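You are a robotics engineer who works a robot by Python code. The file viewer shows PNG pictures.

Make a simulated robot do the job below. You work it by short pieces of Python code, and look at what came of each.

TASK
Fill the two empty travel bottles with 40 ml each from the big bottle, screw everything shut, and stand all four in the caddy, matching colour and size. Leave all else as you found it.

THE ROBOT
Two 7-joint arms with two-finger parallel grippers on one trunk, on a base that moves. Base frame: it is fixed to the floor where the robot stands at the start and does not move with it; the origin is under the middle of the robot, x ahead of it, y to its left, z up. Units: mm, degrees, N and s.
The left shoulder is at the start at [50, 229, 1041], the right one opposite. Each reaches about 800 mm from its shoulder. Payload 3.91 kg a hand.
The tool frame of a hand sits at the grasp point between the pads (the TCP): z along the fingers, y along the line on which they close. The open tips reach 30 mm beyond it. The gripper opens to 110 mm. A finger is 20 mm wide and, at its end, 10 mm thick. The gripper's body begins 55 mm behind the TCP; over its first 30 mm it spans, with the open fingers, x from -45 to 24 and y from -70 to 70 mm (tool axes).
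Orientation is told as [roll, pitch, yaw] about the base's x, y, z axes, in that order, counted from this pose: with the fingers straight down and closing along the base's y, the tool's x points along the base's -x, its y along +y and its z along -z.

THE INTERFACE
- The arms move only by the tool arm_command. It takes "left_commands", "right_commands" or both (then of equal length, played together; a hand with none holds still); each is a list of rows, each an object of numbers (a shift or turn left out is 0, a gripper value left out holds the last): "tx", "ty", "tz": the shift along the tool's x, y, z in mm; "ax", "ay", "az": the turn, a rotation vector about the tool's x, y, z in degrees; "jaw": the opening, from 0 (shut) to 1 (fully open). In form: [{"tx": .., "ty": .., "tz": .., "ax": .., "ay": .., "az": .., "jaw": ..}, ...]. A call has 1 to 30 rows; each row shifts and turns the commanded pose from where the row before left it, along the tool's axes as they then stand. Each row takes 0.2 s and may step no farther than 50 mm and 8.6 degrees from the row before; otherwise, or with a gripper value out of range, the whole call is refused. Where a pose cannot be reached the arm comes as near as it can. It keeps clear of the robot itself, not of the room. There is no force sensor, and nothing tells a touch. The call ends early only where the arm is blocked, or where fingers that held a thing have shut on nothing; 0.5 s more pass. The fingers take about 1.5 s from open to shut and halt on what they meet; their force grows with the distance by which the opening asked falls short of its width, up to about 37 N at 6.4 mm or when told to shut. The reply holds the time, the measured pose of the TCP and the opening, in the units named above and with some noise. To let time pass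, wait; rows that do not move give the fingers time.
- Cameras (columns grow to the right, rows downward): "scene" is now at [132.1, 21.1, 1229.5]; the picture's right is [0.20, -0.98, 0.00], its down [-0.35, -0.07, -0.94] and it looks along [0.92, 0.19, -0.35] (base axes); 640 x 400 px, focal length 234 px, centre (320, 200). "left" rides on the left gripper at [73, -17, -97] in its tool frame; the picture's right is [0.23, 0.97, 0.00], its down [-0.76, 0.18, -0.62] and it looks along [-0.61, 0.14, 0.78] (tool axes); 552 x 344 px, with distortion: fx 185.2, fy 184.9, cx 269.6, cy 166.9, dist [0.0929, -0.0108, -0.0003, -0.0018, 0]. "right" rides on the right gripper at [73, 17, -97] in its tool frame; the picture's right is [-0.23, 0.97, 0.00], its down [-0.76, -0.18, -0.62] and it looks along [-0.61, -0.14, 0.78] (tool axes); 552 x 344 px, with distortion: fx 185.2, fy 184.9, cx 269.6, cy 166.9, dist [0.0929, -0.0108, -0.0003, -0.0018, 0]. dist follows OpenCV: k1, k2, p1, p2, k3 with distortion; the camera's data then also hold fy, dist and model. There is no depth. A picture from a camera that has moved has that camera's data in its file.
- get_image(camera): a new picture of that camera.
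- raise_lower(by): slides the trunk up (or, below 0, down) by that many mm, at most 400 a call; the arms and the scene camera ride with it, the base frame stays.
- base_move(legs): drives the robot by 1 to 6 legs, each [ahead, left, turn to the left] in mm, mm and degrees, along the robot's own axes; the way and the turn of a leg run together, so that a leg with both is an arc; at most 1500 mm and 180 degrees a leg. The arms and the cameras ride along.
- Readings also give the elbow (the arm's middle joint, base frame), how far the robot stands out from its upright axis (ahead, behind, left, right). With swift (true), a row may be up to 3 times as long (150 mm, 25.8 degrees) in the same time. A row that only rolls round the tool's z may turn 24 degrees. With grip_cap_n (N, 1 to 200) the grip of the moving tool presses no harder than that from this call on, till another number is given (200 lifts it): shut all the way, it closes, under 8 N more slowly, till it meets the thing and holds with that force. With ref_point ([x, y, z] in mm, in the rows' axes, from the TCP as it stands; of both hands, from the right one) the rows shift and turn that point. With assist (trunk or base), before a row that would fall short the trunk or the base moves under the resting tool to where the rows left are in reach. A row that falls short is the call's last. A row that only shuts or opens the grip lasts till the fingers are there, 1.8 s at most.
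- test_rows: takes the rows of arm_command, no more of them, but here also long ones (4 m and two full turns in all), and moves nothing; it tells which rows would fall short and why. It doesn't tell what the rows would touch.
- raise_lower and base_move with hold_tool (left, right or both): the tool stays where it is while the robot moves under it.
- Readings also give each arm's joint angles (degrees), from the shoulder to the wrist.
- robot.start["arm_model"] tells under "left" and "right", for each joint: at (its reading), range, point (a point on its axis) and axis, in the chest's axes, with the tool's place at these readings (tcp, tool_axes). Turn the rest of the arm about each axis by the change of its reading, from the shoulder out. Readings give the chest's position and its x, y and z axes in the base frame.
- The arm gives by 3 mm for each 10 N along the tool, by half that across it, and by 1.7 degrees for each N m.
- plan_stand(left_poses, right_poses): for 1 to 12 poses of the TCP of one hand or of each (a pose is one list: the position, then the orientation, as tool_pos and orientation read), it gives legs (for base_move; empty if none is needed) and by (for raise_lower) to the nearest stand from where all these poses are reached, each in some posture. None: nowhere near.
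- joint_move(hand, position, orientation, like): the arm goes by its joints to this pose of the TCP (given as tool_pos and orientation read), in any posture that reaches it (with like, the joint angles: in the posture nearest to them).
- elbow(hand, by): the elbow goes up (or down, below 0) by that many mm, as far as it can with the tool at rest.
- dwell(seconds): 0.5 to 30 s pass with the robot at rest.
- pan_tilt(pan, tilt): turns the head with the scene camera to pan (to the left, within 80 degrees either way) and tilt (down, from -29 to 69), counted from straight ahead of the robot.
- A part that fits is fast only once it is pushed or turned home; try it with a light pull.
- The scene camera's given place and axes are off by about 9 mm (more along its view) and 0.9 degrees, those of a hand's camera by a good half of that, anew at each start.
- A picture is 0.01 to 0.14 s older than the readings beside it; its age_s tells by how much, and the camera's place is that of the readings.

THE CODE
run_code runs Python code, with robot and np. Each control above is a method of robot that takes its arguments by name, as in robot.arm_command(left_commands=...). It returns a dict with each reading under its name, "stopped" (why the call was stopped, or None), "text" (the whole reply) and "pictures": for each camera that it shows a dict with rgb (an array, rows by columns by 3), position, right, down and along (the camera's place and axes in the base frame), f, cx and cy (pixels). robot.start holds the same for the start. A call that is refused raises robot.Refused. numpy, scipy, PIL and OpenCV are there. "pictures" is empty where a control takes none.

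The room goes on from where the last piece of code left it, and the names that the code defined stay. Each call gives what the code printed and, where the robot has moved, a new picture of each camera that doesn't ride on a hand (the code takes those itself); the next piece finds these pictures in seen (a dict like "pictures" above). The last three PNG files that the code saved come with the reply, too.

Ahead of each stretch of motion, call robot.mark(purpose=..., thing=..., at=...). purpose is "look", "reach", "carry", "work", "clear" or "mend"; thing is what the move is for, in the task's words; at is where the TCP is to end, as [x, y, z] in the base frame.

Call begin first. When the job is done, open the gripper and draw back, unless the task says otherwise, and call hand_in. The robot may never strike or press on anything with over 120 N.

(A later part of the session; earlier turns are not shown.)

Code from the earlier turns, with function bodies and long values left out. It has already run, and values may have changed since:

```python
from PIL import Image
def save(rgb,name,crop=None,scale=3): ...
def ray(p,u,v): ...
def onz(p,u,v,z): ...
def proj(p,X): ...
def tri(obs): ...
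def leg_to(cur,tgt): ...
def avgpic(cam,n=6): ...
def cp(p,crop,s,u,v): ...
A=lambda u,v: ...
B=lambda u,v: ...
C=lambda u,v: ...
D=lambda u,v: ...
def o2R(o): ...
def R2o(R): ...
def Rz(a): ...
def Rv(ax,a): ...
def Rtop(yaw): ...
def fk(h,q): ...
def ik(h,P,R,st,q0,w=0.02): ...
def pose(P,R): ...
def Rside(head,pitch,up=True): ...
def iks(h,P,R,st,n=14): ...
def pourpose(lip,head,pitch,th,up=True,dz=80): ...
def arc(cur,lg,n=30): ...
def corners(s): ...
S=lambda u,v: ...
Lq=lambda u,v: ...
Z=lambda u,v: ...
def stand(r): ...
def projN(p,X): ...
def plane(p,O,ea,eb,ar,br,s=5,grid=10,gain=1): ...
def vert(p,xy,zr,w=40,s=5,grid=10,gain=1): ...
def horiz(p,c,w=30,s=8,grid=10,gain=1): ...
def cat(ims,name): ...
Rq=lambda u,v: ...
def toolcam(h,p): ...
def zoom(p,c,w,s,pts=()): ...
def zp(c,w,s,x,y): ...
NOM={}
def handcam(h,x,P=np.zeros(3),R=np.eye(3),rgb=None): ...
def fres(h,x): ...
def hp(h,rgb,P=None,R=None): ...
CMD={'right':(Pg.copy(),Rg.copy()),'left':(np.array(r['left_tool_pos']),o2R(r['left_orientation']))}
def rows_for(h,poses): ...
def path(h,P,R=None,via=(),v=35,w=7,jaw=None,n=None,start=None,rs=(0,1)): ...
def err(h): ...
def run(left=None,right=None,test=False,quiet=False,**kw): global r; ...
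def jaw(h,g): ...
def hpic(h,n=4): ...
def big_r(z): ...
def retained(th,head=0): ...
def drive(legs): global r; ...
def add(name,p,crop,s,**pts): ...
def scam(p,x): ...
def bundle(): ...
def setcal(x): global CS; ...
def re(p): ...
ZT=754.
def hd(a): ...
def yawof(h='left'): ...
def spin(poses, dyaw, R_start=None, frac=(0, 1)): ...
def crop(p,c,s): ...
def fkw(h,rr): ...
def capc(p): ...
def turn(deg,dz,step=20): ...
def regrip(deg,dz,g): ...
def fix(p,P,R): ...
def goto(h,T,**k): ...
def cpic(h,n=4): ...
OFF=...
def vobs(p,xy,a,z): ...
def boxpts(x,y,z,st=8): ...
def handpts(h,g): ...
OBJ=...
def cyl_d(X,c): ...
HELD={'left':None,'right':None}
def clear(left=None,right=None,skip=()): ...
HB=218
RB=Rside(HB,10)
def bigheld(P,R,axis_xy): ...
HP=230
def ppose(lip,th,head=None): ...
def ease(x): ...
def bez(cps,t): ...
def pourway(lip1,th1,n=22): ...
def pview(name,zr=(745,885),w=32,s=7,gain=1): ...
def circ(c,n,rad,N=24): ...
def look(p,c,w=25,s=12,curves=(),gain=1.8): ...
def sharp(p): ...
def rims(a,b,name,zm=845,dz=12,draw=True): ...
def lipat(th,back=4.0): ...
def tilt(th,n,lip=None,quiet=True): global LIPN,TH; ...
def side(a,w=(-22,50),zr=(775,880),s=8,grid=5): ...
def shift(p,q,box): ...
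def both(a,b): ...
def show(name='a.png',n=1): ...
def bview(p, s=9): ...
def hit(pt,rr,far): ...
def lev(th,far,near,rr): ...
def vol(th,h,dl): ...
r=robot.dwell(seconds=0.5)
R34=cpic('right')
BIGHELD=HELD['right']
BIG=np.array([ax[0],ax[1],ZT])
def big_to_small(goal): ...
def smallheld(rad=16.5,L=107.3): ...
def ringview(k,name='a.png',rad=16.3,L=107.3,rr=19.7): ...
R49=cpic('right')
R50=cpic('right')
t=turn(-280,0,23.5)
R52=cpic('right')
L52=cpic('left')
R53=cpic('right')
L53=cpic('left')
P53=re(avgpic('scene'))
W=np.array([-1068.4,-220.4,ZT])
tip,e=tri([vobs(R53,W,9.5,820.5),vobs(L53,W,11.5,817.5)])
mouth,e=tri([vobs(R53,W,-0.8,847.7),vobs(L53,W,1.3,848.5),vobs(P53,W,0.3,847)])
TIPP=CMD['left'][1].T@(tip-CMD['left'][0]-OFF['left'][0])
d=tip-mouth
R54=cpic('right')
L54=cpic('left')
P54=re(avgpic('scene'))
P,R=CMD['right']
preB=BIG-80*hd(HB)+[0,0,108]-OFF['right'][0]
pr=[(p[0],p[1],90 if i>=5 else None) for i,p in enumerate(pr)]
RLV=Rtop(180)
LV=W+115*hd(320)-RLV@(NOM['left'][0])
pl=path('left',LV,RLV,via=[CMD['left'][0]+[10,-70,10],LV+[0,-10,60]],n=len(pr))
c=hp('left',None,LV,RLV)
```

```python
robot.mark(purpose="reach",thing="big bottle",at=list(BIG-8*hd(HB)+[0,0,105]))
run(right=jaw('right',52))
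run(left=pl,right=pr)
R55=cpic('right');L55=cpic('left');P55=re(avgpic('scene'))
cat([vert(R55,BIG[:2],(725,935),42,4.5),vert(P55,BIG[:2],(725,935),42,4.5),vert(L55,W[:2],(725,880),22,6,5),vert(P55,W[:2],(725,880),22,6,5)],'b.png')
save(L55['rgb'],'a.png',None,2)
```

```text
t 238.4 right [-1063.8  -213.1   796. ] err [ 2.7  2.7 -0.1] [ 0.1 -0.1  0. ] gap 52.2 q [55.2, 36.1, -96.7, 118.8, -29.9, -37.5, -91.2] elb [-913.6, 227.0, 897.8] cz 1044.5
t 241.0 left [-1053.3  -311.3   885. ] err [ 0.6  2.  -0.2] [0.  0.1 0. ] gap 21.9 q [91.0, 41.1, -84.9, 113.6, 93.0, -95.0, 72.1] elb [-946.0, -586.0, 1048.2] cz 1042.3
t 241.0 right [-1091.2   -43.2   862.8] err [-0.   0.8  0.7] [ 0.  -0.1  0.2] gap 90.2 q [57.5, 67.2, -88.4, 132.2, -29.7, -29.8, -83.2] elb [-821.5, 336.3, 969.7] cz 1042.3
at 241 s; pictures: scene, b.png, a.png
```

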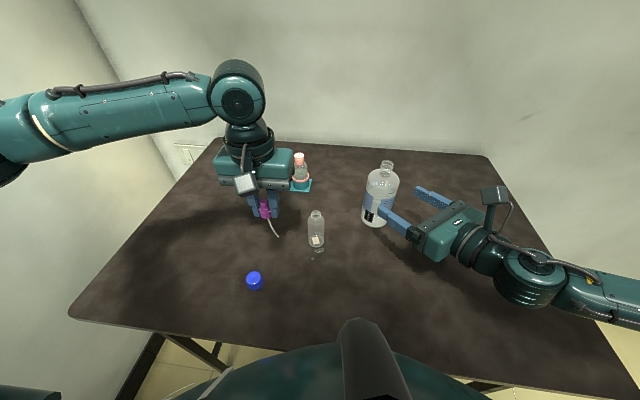

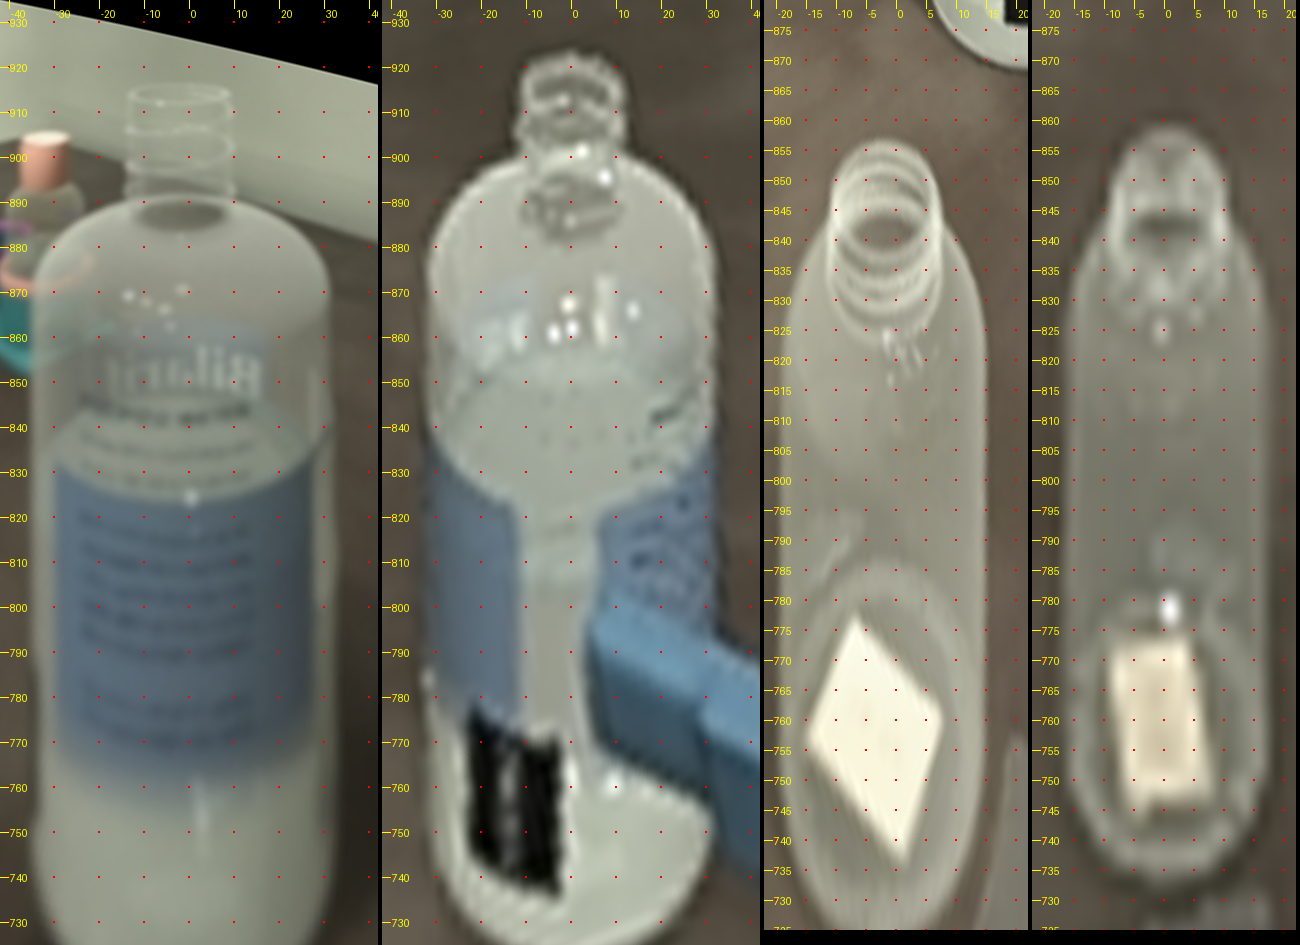

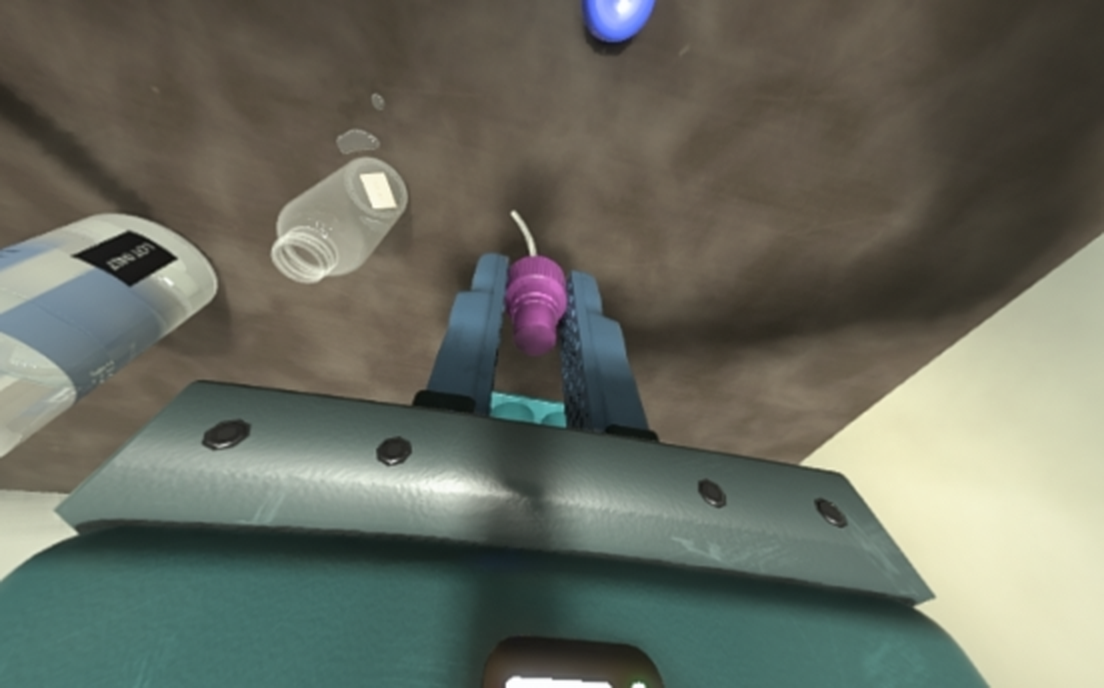

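```python
OFF['right']=(np.array([0.3,0.5,0.1]),np.array([-0.05,0,0]));OFF['left']=(np.array([0.5,1.8,0]),np.array([0,0.1,0]))
GB=BIG-8*hd(HB)-1.0*hd(HB-90)+[0,0,105.2]-OFF['right'][0]
run(right=path('right',GB,n=5)+[(GB,RB,0)])
BIG_G=CMD['right']
R56=cpic('right',6);ax=R56['P']+8*hd(HB);print(ax)
cat([vert(sharp(fix(R34,R56['P'],R56['R'])),ax[:2],(790,935),42,6.5,5),vert(sharp(R56),ax[:2],(790,935),42,6.5,5)],'b.png')
```

```text
t 243.9 right [-1144.3   -86.3   859.1] err [0.5 1.4 0.3] [-0.  -0.1  0.2] gap 64.1 q [63.9, 54.5, -91.1, 121.7, -22.9, -31.6, -86.0] elb [-878.7, 300.3, 954.7] cz 1042.4
[-1150.3   -90.7   859.2]
at 244 s; pictures: scene, b.png
```

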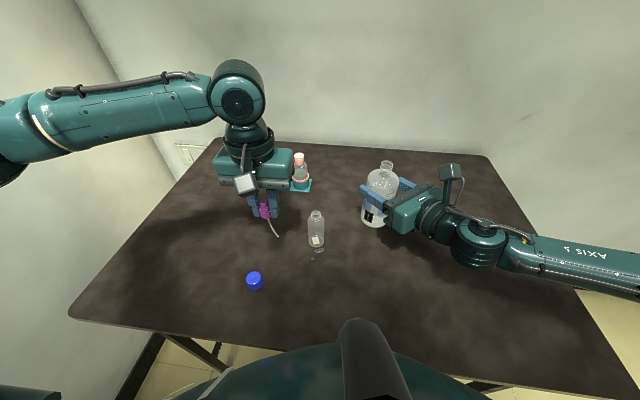

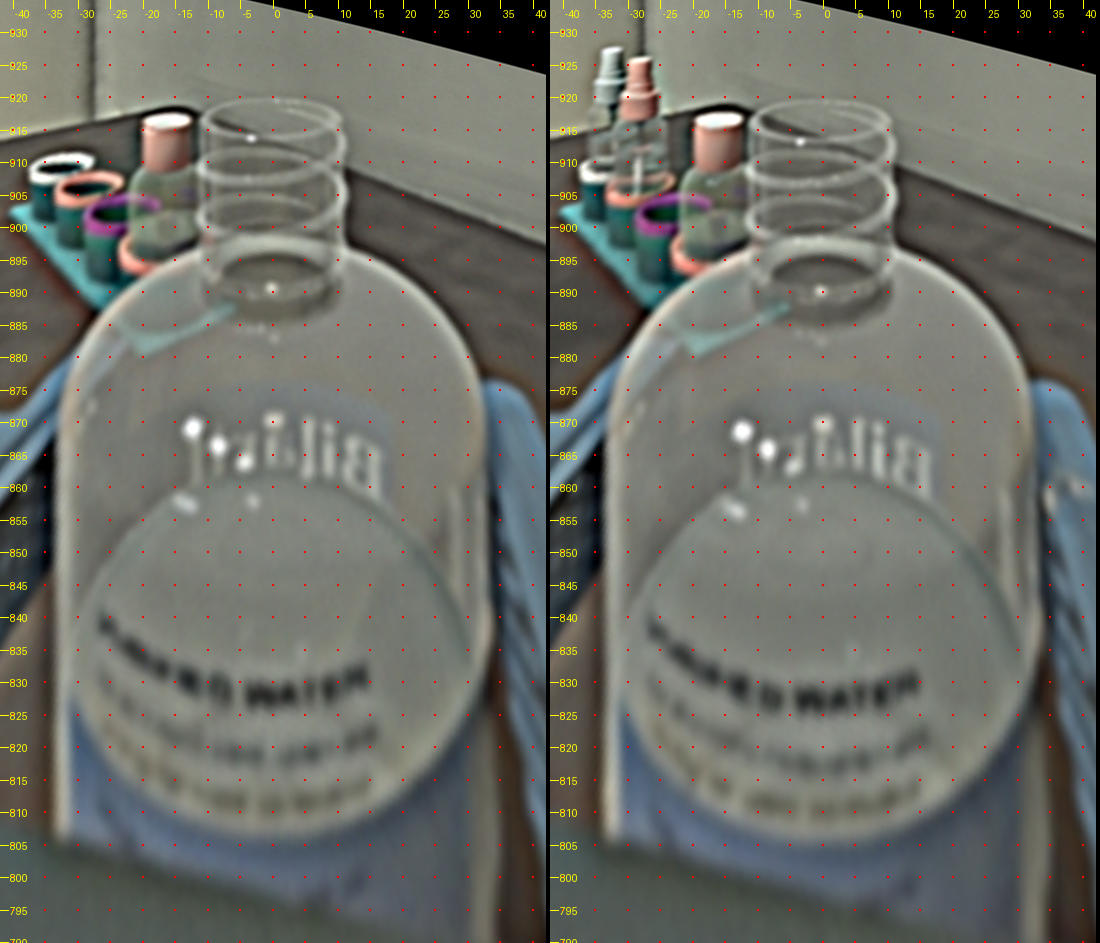

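```python
HELD['right']=BIGHELD;W=np.array([-1068.7,-220.8,ZT]);ZM=847.6
LIP1=W-2.5*hd(HP+90)+[0,0,ZM-ZT+10]
pr=pourway(LIP1,79,26)[1:]
clear(None,pr,skip=('big',));print(run(right=pr+[ppose(LIP1-[0,0,5],t) for t in (84,88)],test=True))
robot.mark(purpose="carry",thing="big bottle",at=list(pr[-1][0]))
run(right=pr);TH=79;LIPN=LIP1.copy()
def aim(name='a.png',n=2):
    a=cpic('right',n);b=cpic('left',n)
    cat([side(sharp(a),(-18,32),(828,882),12),vert(sharp(b),W[:2],(828,882),22,12,5)],name);return a,b
R57,L57=aim()
```

```text
{('r', 'purple'): (5.2, 25), ('r', 'table'): (1.0, 0)}
every row is in reach
t 252.4 right [-1110.2  -176.2   855.9] err [ 0.2  1.2 -0.6] [0.  0.  0.2] gap 64.1 q [78.4, 35.4, -115.5, 120.2, -40.1, -54.5, -143.3] elb [-958.3, 223.7, 980.0] cz 1043.1
at 253 s; pictures: scene, a.png
```

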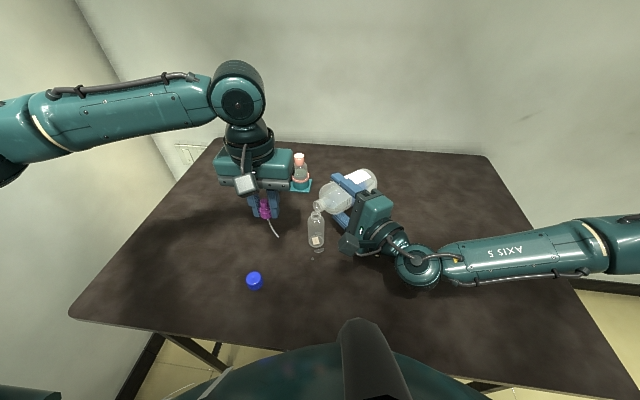

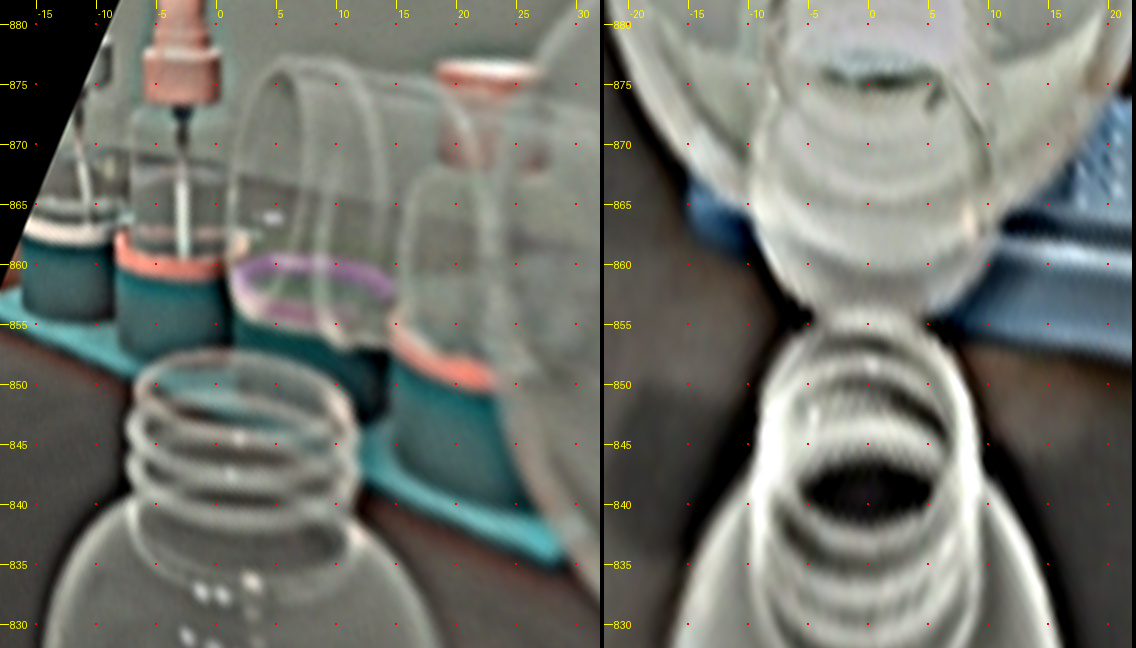

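```python
robot.mark(purpose="work",thing="pour 40 ml into the purple travel bottle",at=list(ppose(LIPN,86)[0]))
AIM=LIPN+0.7*hd(140)-0.7*hd(50)-[0,0,2.7]
tilt(83.0,7,AIM)
def show2(name='a.png'):
    a=cpic('right',1);b=cpic('left',1)
    top=[side(sharp(a),(-14,22),(835,865),12),vert(sharp(b),W[:2],(835,872),18,12,5)]
    col=Image.new('RGB',(432,810));col.paste(top[0],(0,0));col.paste(top[1],(0,364))
    cat([col,side(a,(-20,24),(735,860),6.5),look(b,W+[0,0,45],52,5.5,gain=1)],name);print(r['t'],TH,a['position']);return a,b
a,b=show2()
```

```text
254.5 83.0 [-995.3 -166.1  883.2]
at 255 s; pictures: scene, a.png
```

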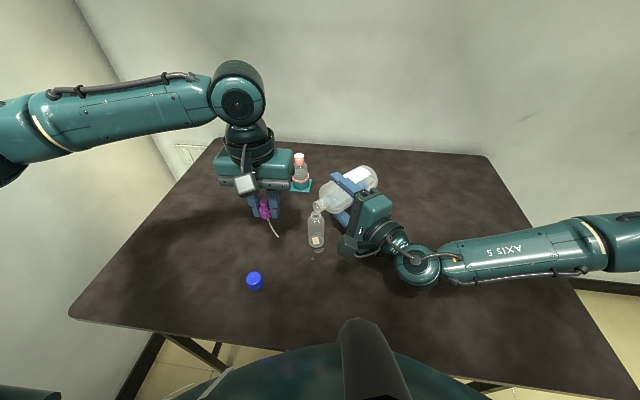

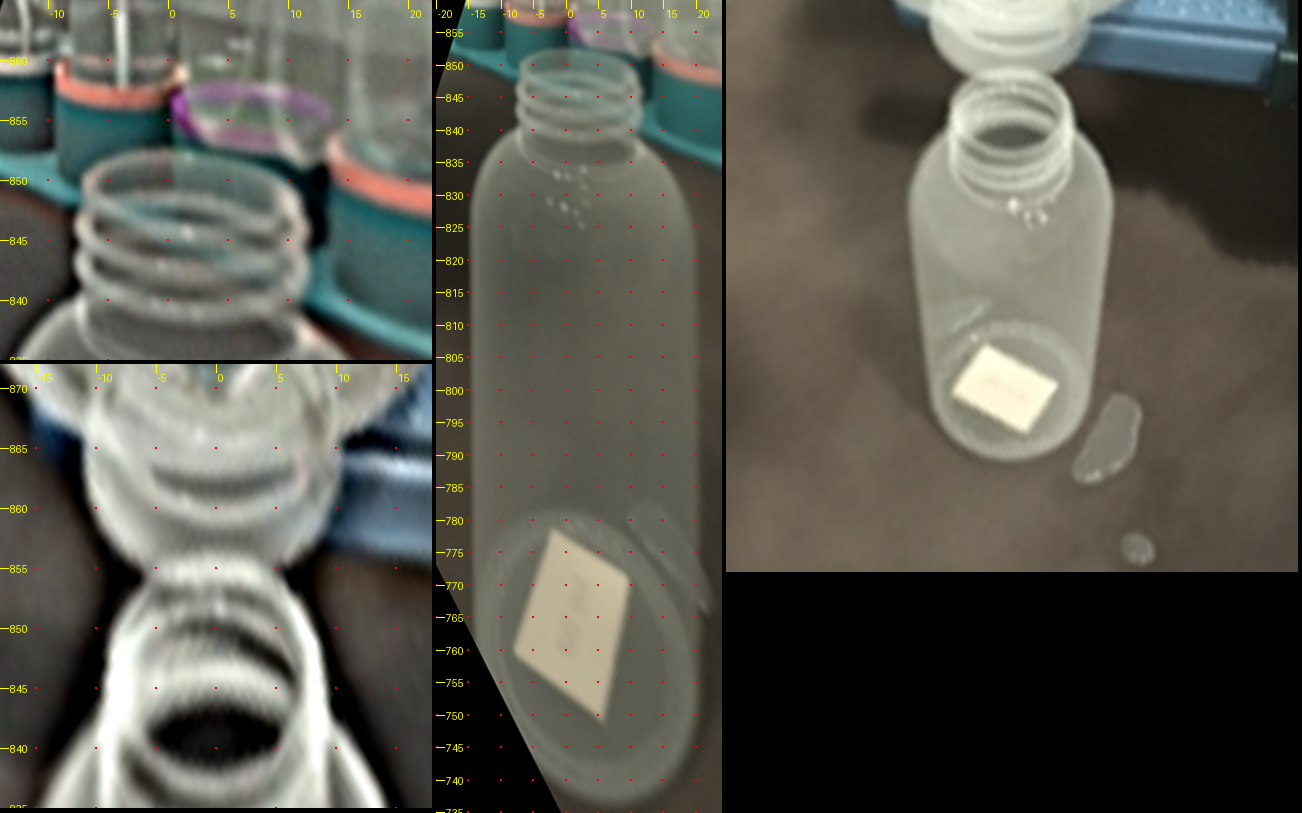

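```python
AIM=AIM-[0,0,0.6]
tilt(84.3,8,AIM)
a,b=show2()
```

```text
257.2 84.3 [-994.8 -166.5  882. ]
at 257 s; pictures: scene, a.png
```

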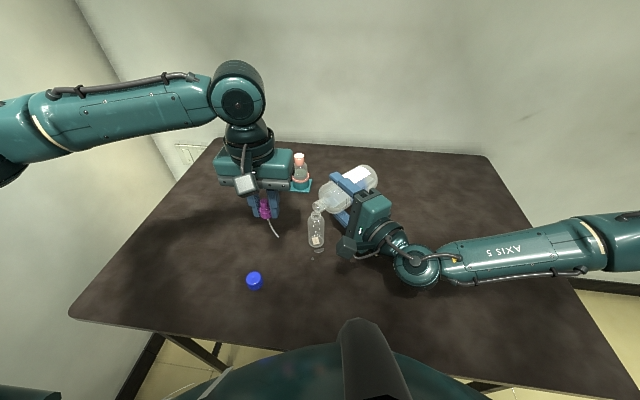

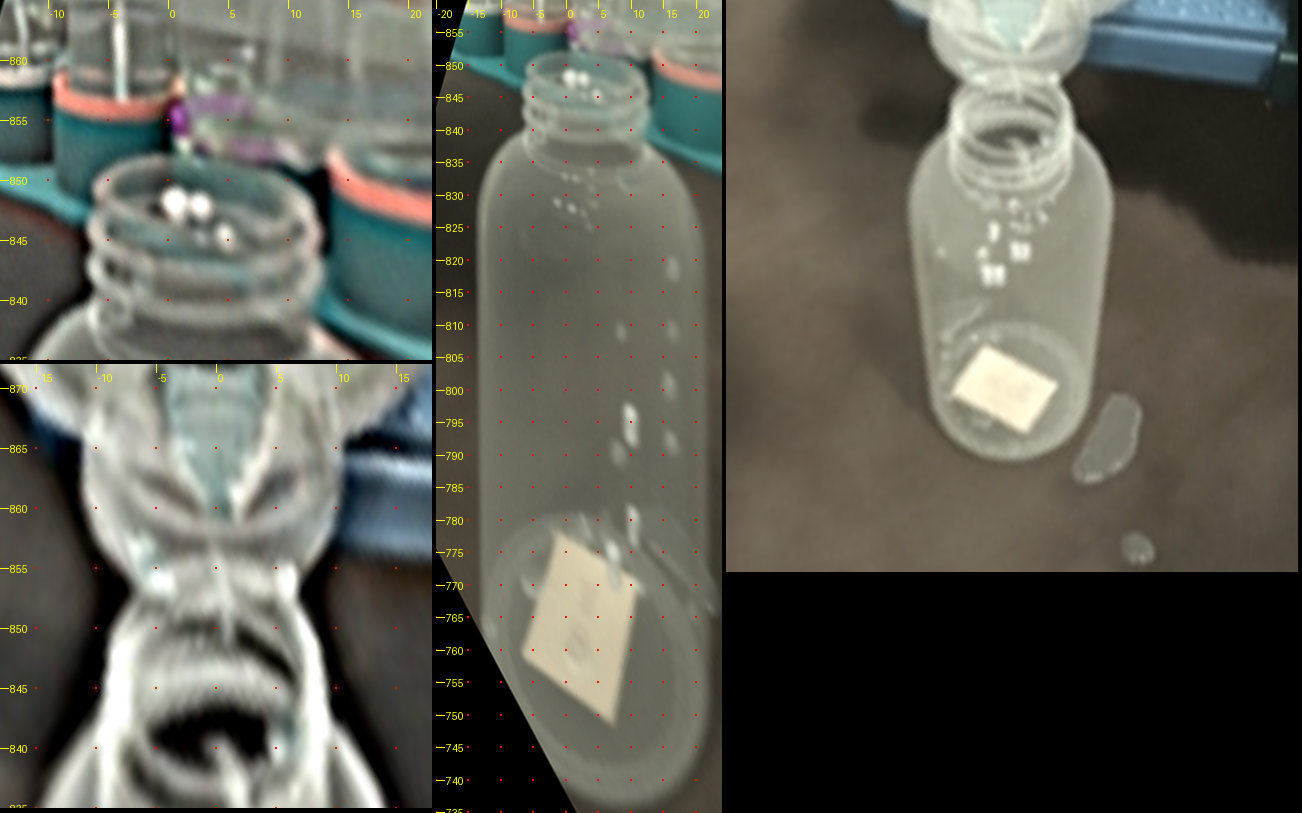

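```python
def ramp(th,n,lip):
    global TH,LIPN
    pr=[ppose(LIPN+(lip-LIPN)*min(1,(i+1)/3),TH+(th-TH)*(i+1)/n) for i in range(n)]
    run(right=pr,quiet=True);TH=th;LIPN=lip.copy()
AIM=AIM+0.5*hd(140)
ramp(85.0,24,AIM)
a,b=show2()
```

```text
264.7 85.0 [-994.9 -166.4  881.7]
at 265 s; pictures: scene, a.png
```

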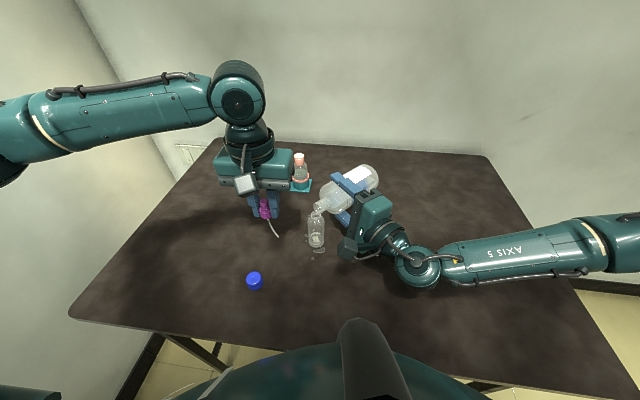

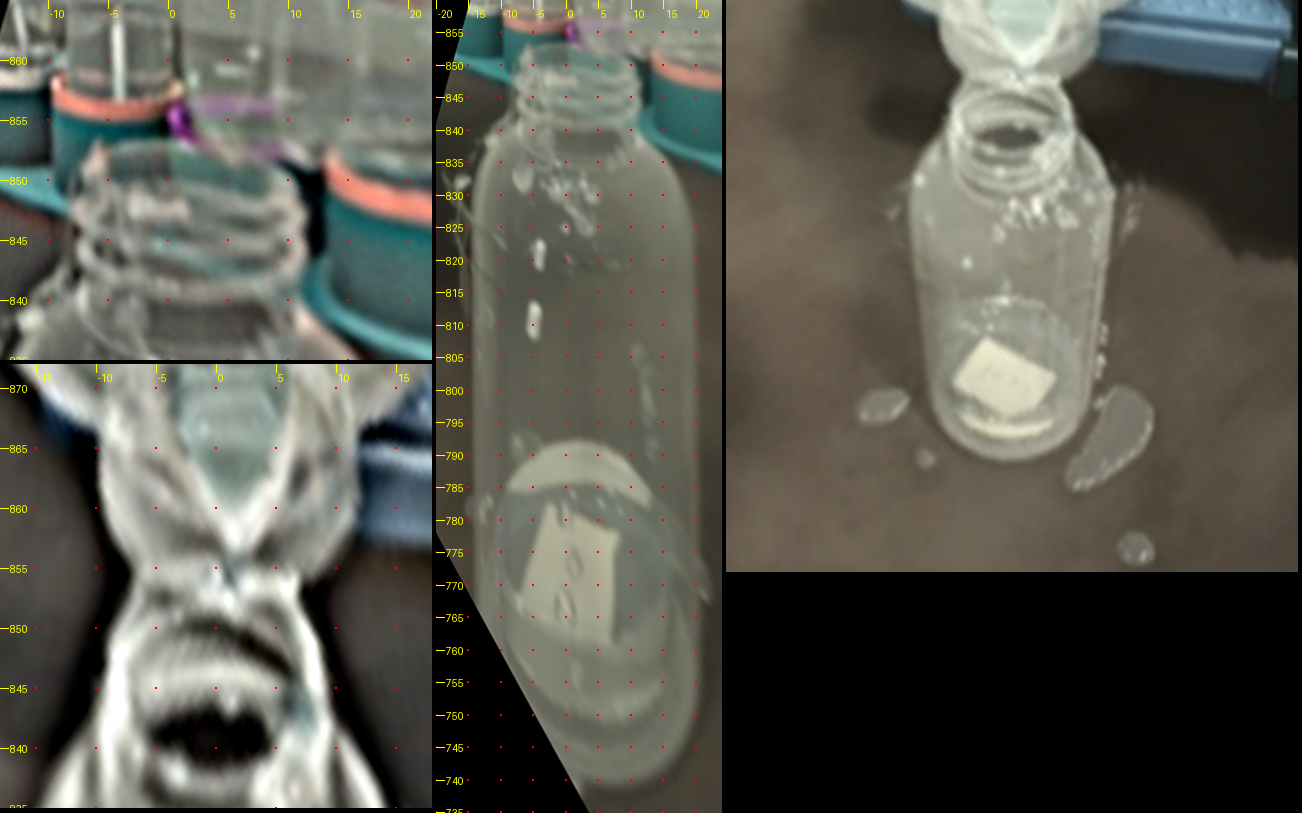

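```python
AIM=AIM+1.3*hd(140)-0.8*hd(50)+[0,0,0.2]
ramp(85.05,2,AIM)
a,b=show2('b.png')
ramp(85.35,14,AIM)
a,b=show2()
```

```text
267.9 85.05 [-995.9 -166.3  881.8]
271.5 85.35 [-996.3 -166.3  881.8]
at 272 s; pictures: scene, b.png, a.png
```

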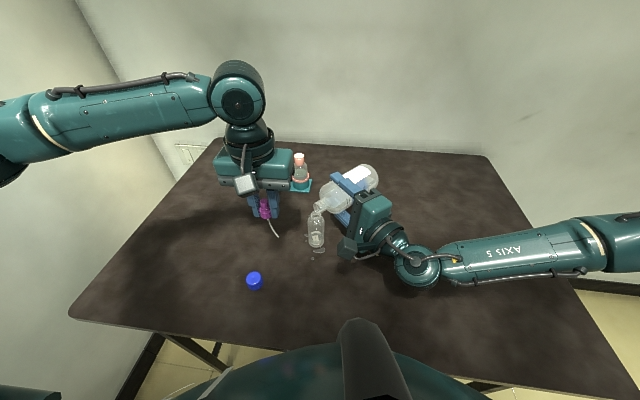

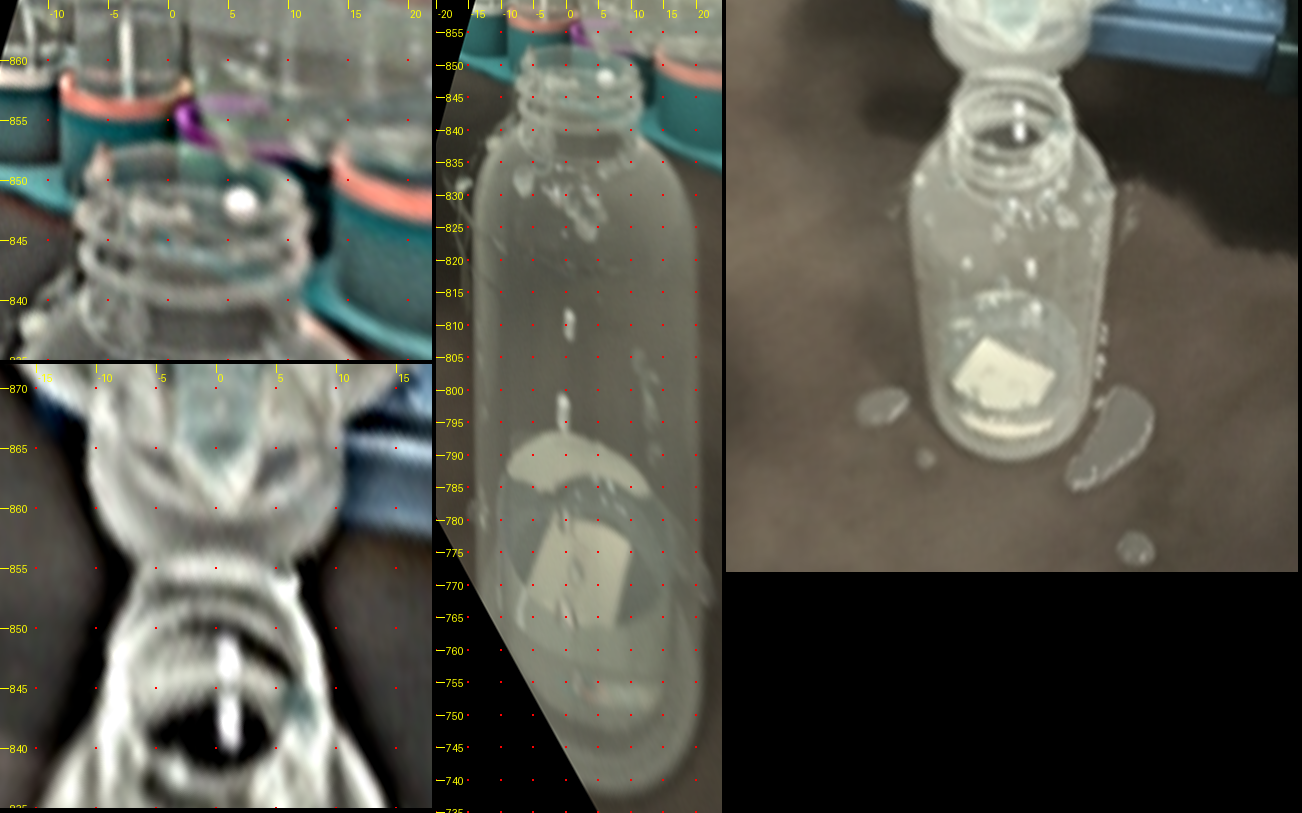

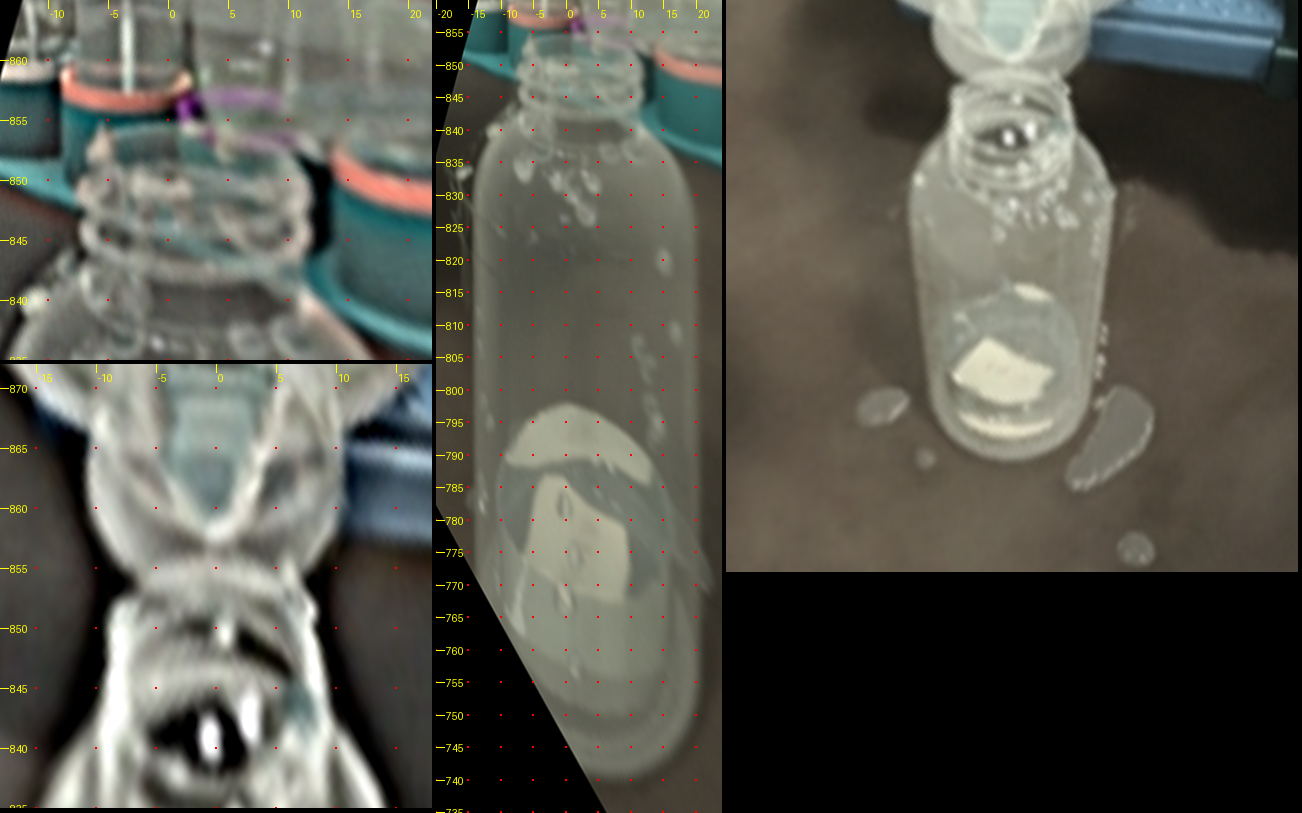

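```python
AIM=AIM+[0,0,0.7]
ramp(85.9,26,AIM)
a,b=show2()
```

```text
279.5 85.9 [-996.1 -166.5  882.2]
at 280 s; pictures: scene, a.png
```

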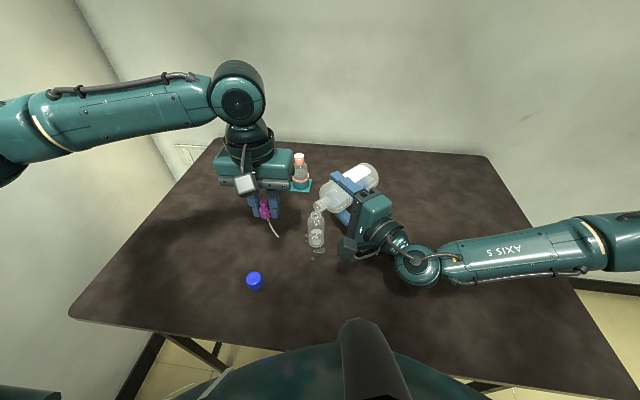

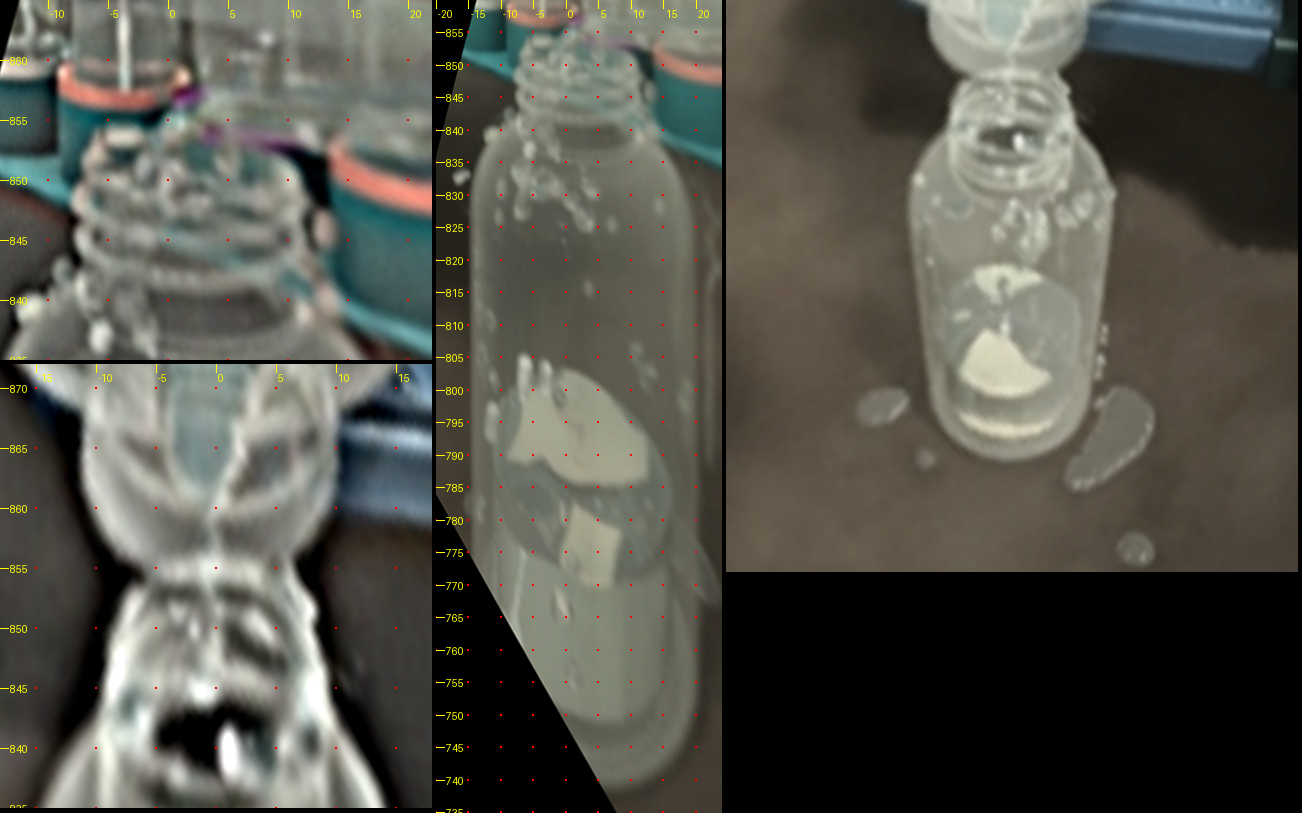

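```python
AIM=AIM-0.5*hd(140)+0.2*hd(50)
ramp(86.5,22,AIM)
a,b=show2()
```

```text
286.9 86.5 [-995.3 -166.8  882. ]
at 287 s; pictures: scene, a.png
```

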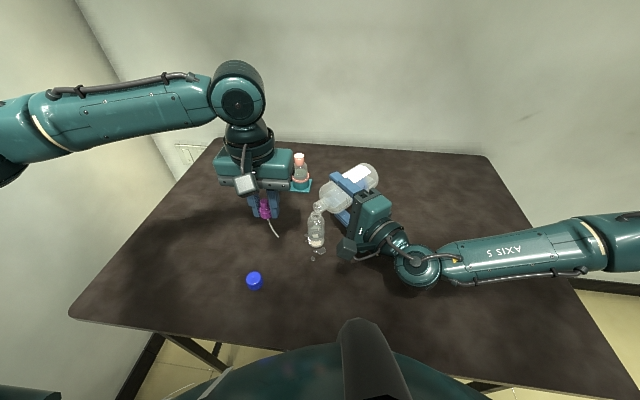

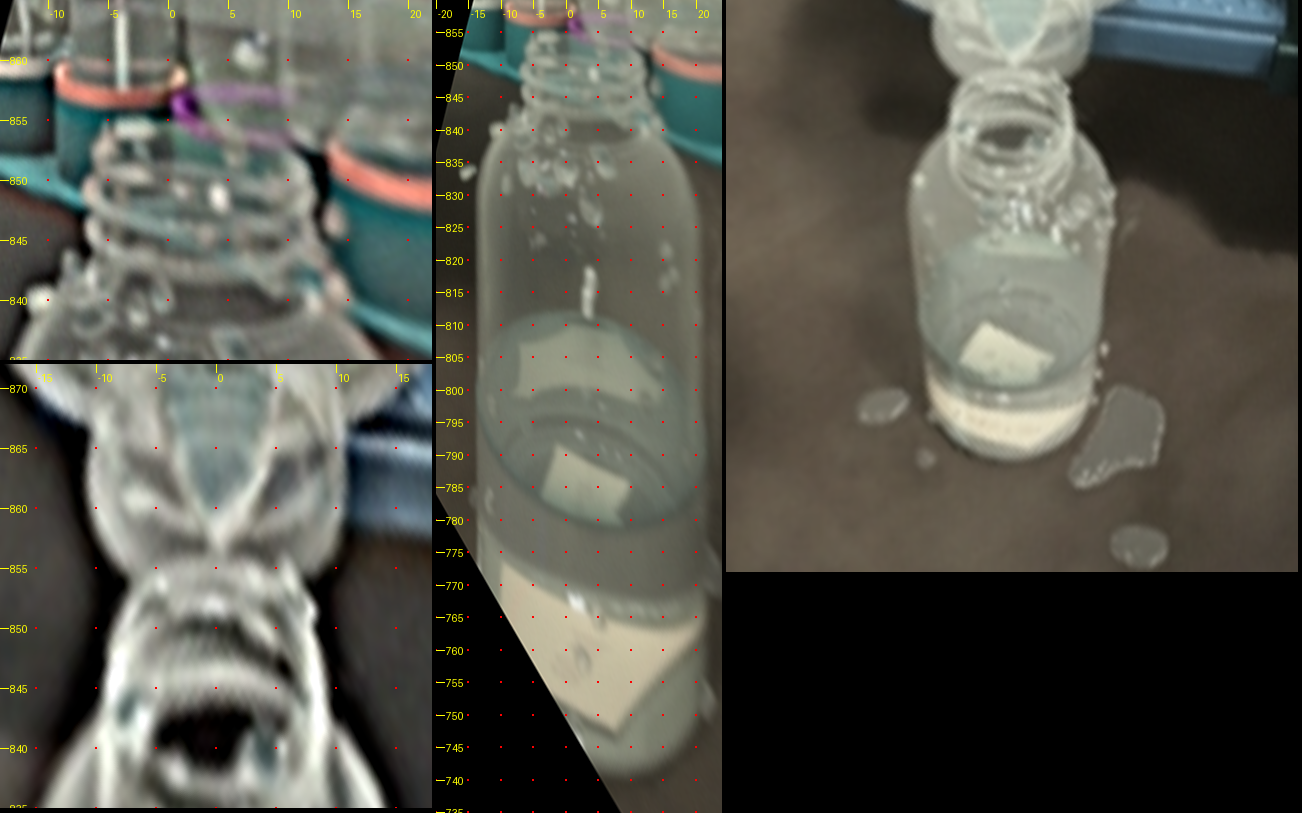

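```python
AIM=AIM+0.5*hd(140)-0.4*hd(50)
ramp(86.95,24,AIM)
a,b=show2()
```

```text
294.4 86.95 [-995.8 -167.   881.8]
at 295 s; pictures: scene, a.png
```

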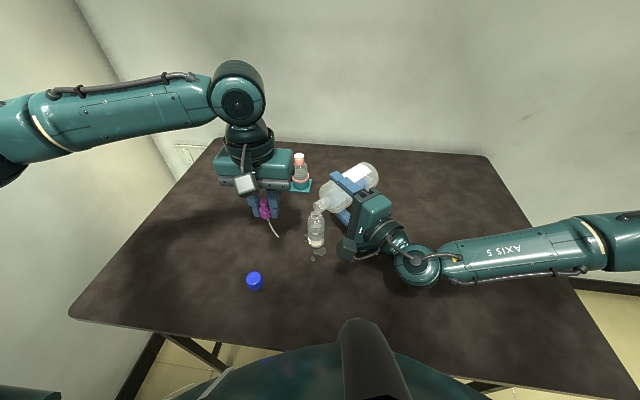

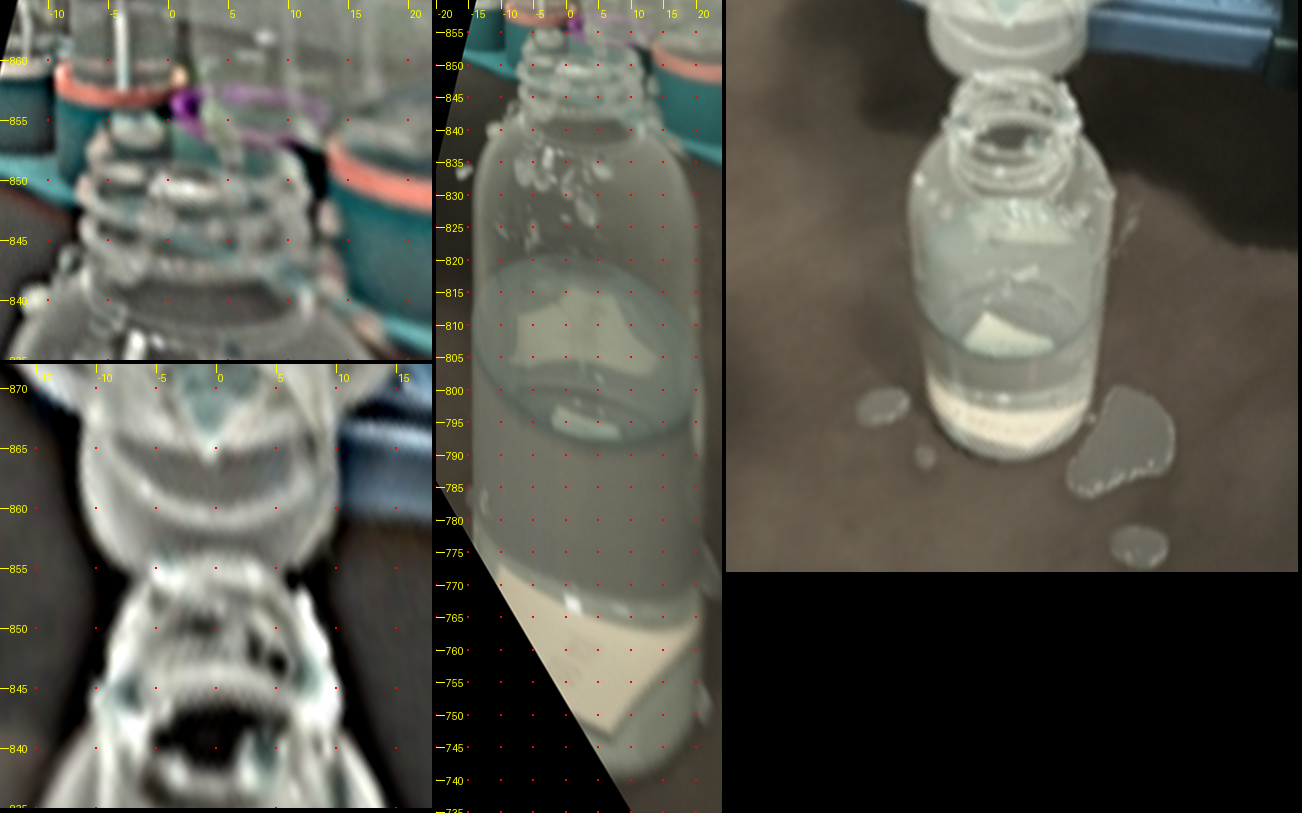

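```python
lip1=LIPN+[0,0,4];lip2=LIPN+[0,0,11]
pr=[ppose(LIPN+[0,0,z],TH+(78-TH)*s) for s,z in ((0.08,1.2),(0.3,2.2),(0.62,3),(1,4))]+[ppose(lip1+(lip2-lip1)*s,78-9*s) for s in (0.35,0.7)]
pr+=pourway(lip2,69,18)[::-1]
pr[-1]=(BIG_G[0]+[0,0,-0.5],BIG_G[1],None)
robot.mark(purpose="carry",thing="big bottle",at=list(BIG_G[0]))
run(right=pr)
R58=cpic('right',8);L58=cpic('left');P58=re(avgpic('scene'))
cat([vert(sharp(R56),ax[:2],(770,930),40,5.5,5),vert(sharp(R58),ax[:2],(770,930),40,5.5,5),vert(L58,W[:2],(735,875),22,6.5,5)],'a.png')
cat([horiz(L58,[W[0],W[1],754.5],65,5,10),horiz(P58,[W[0],W[1],754.5],65,5,10)],'b.png')
```

```text
t 299.9 right [-1144.3   -86.3   858.6] err [2.4 1.5 0.9] [0.  0.  0.2] gap 64.1 q [63.0, 54.7, -90.0, 121.9, -22.6, -31.1, -86.9] elb [-878.2, 298.8, 953.9] cz 1042.9
at 300 s; pictures: scene, a.png, b.png
```

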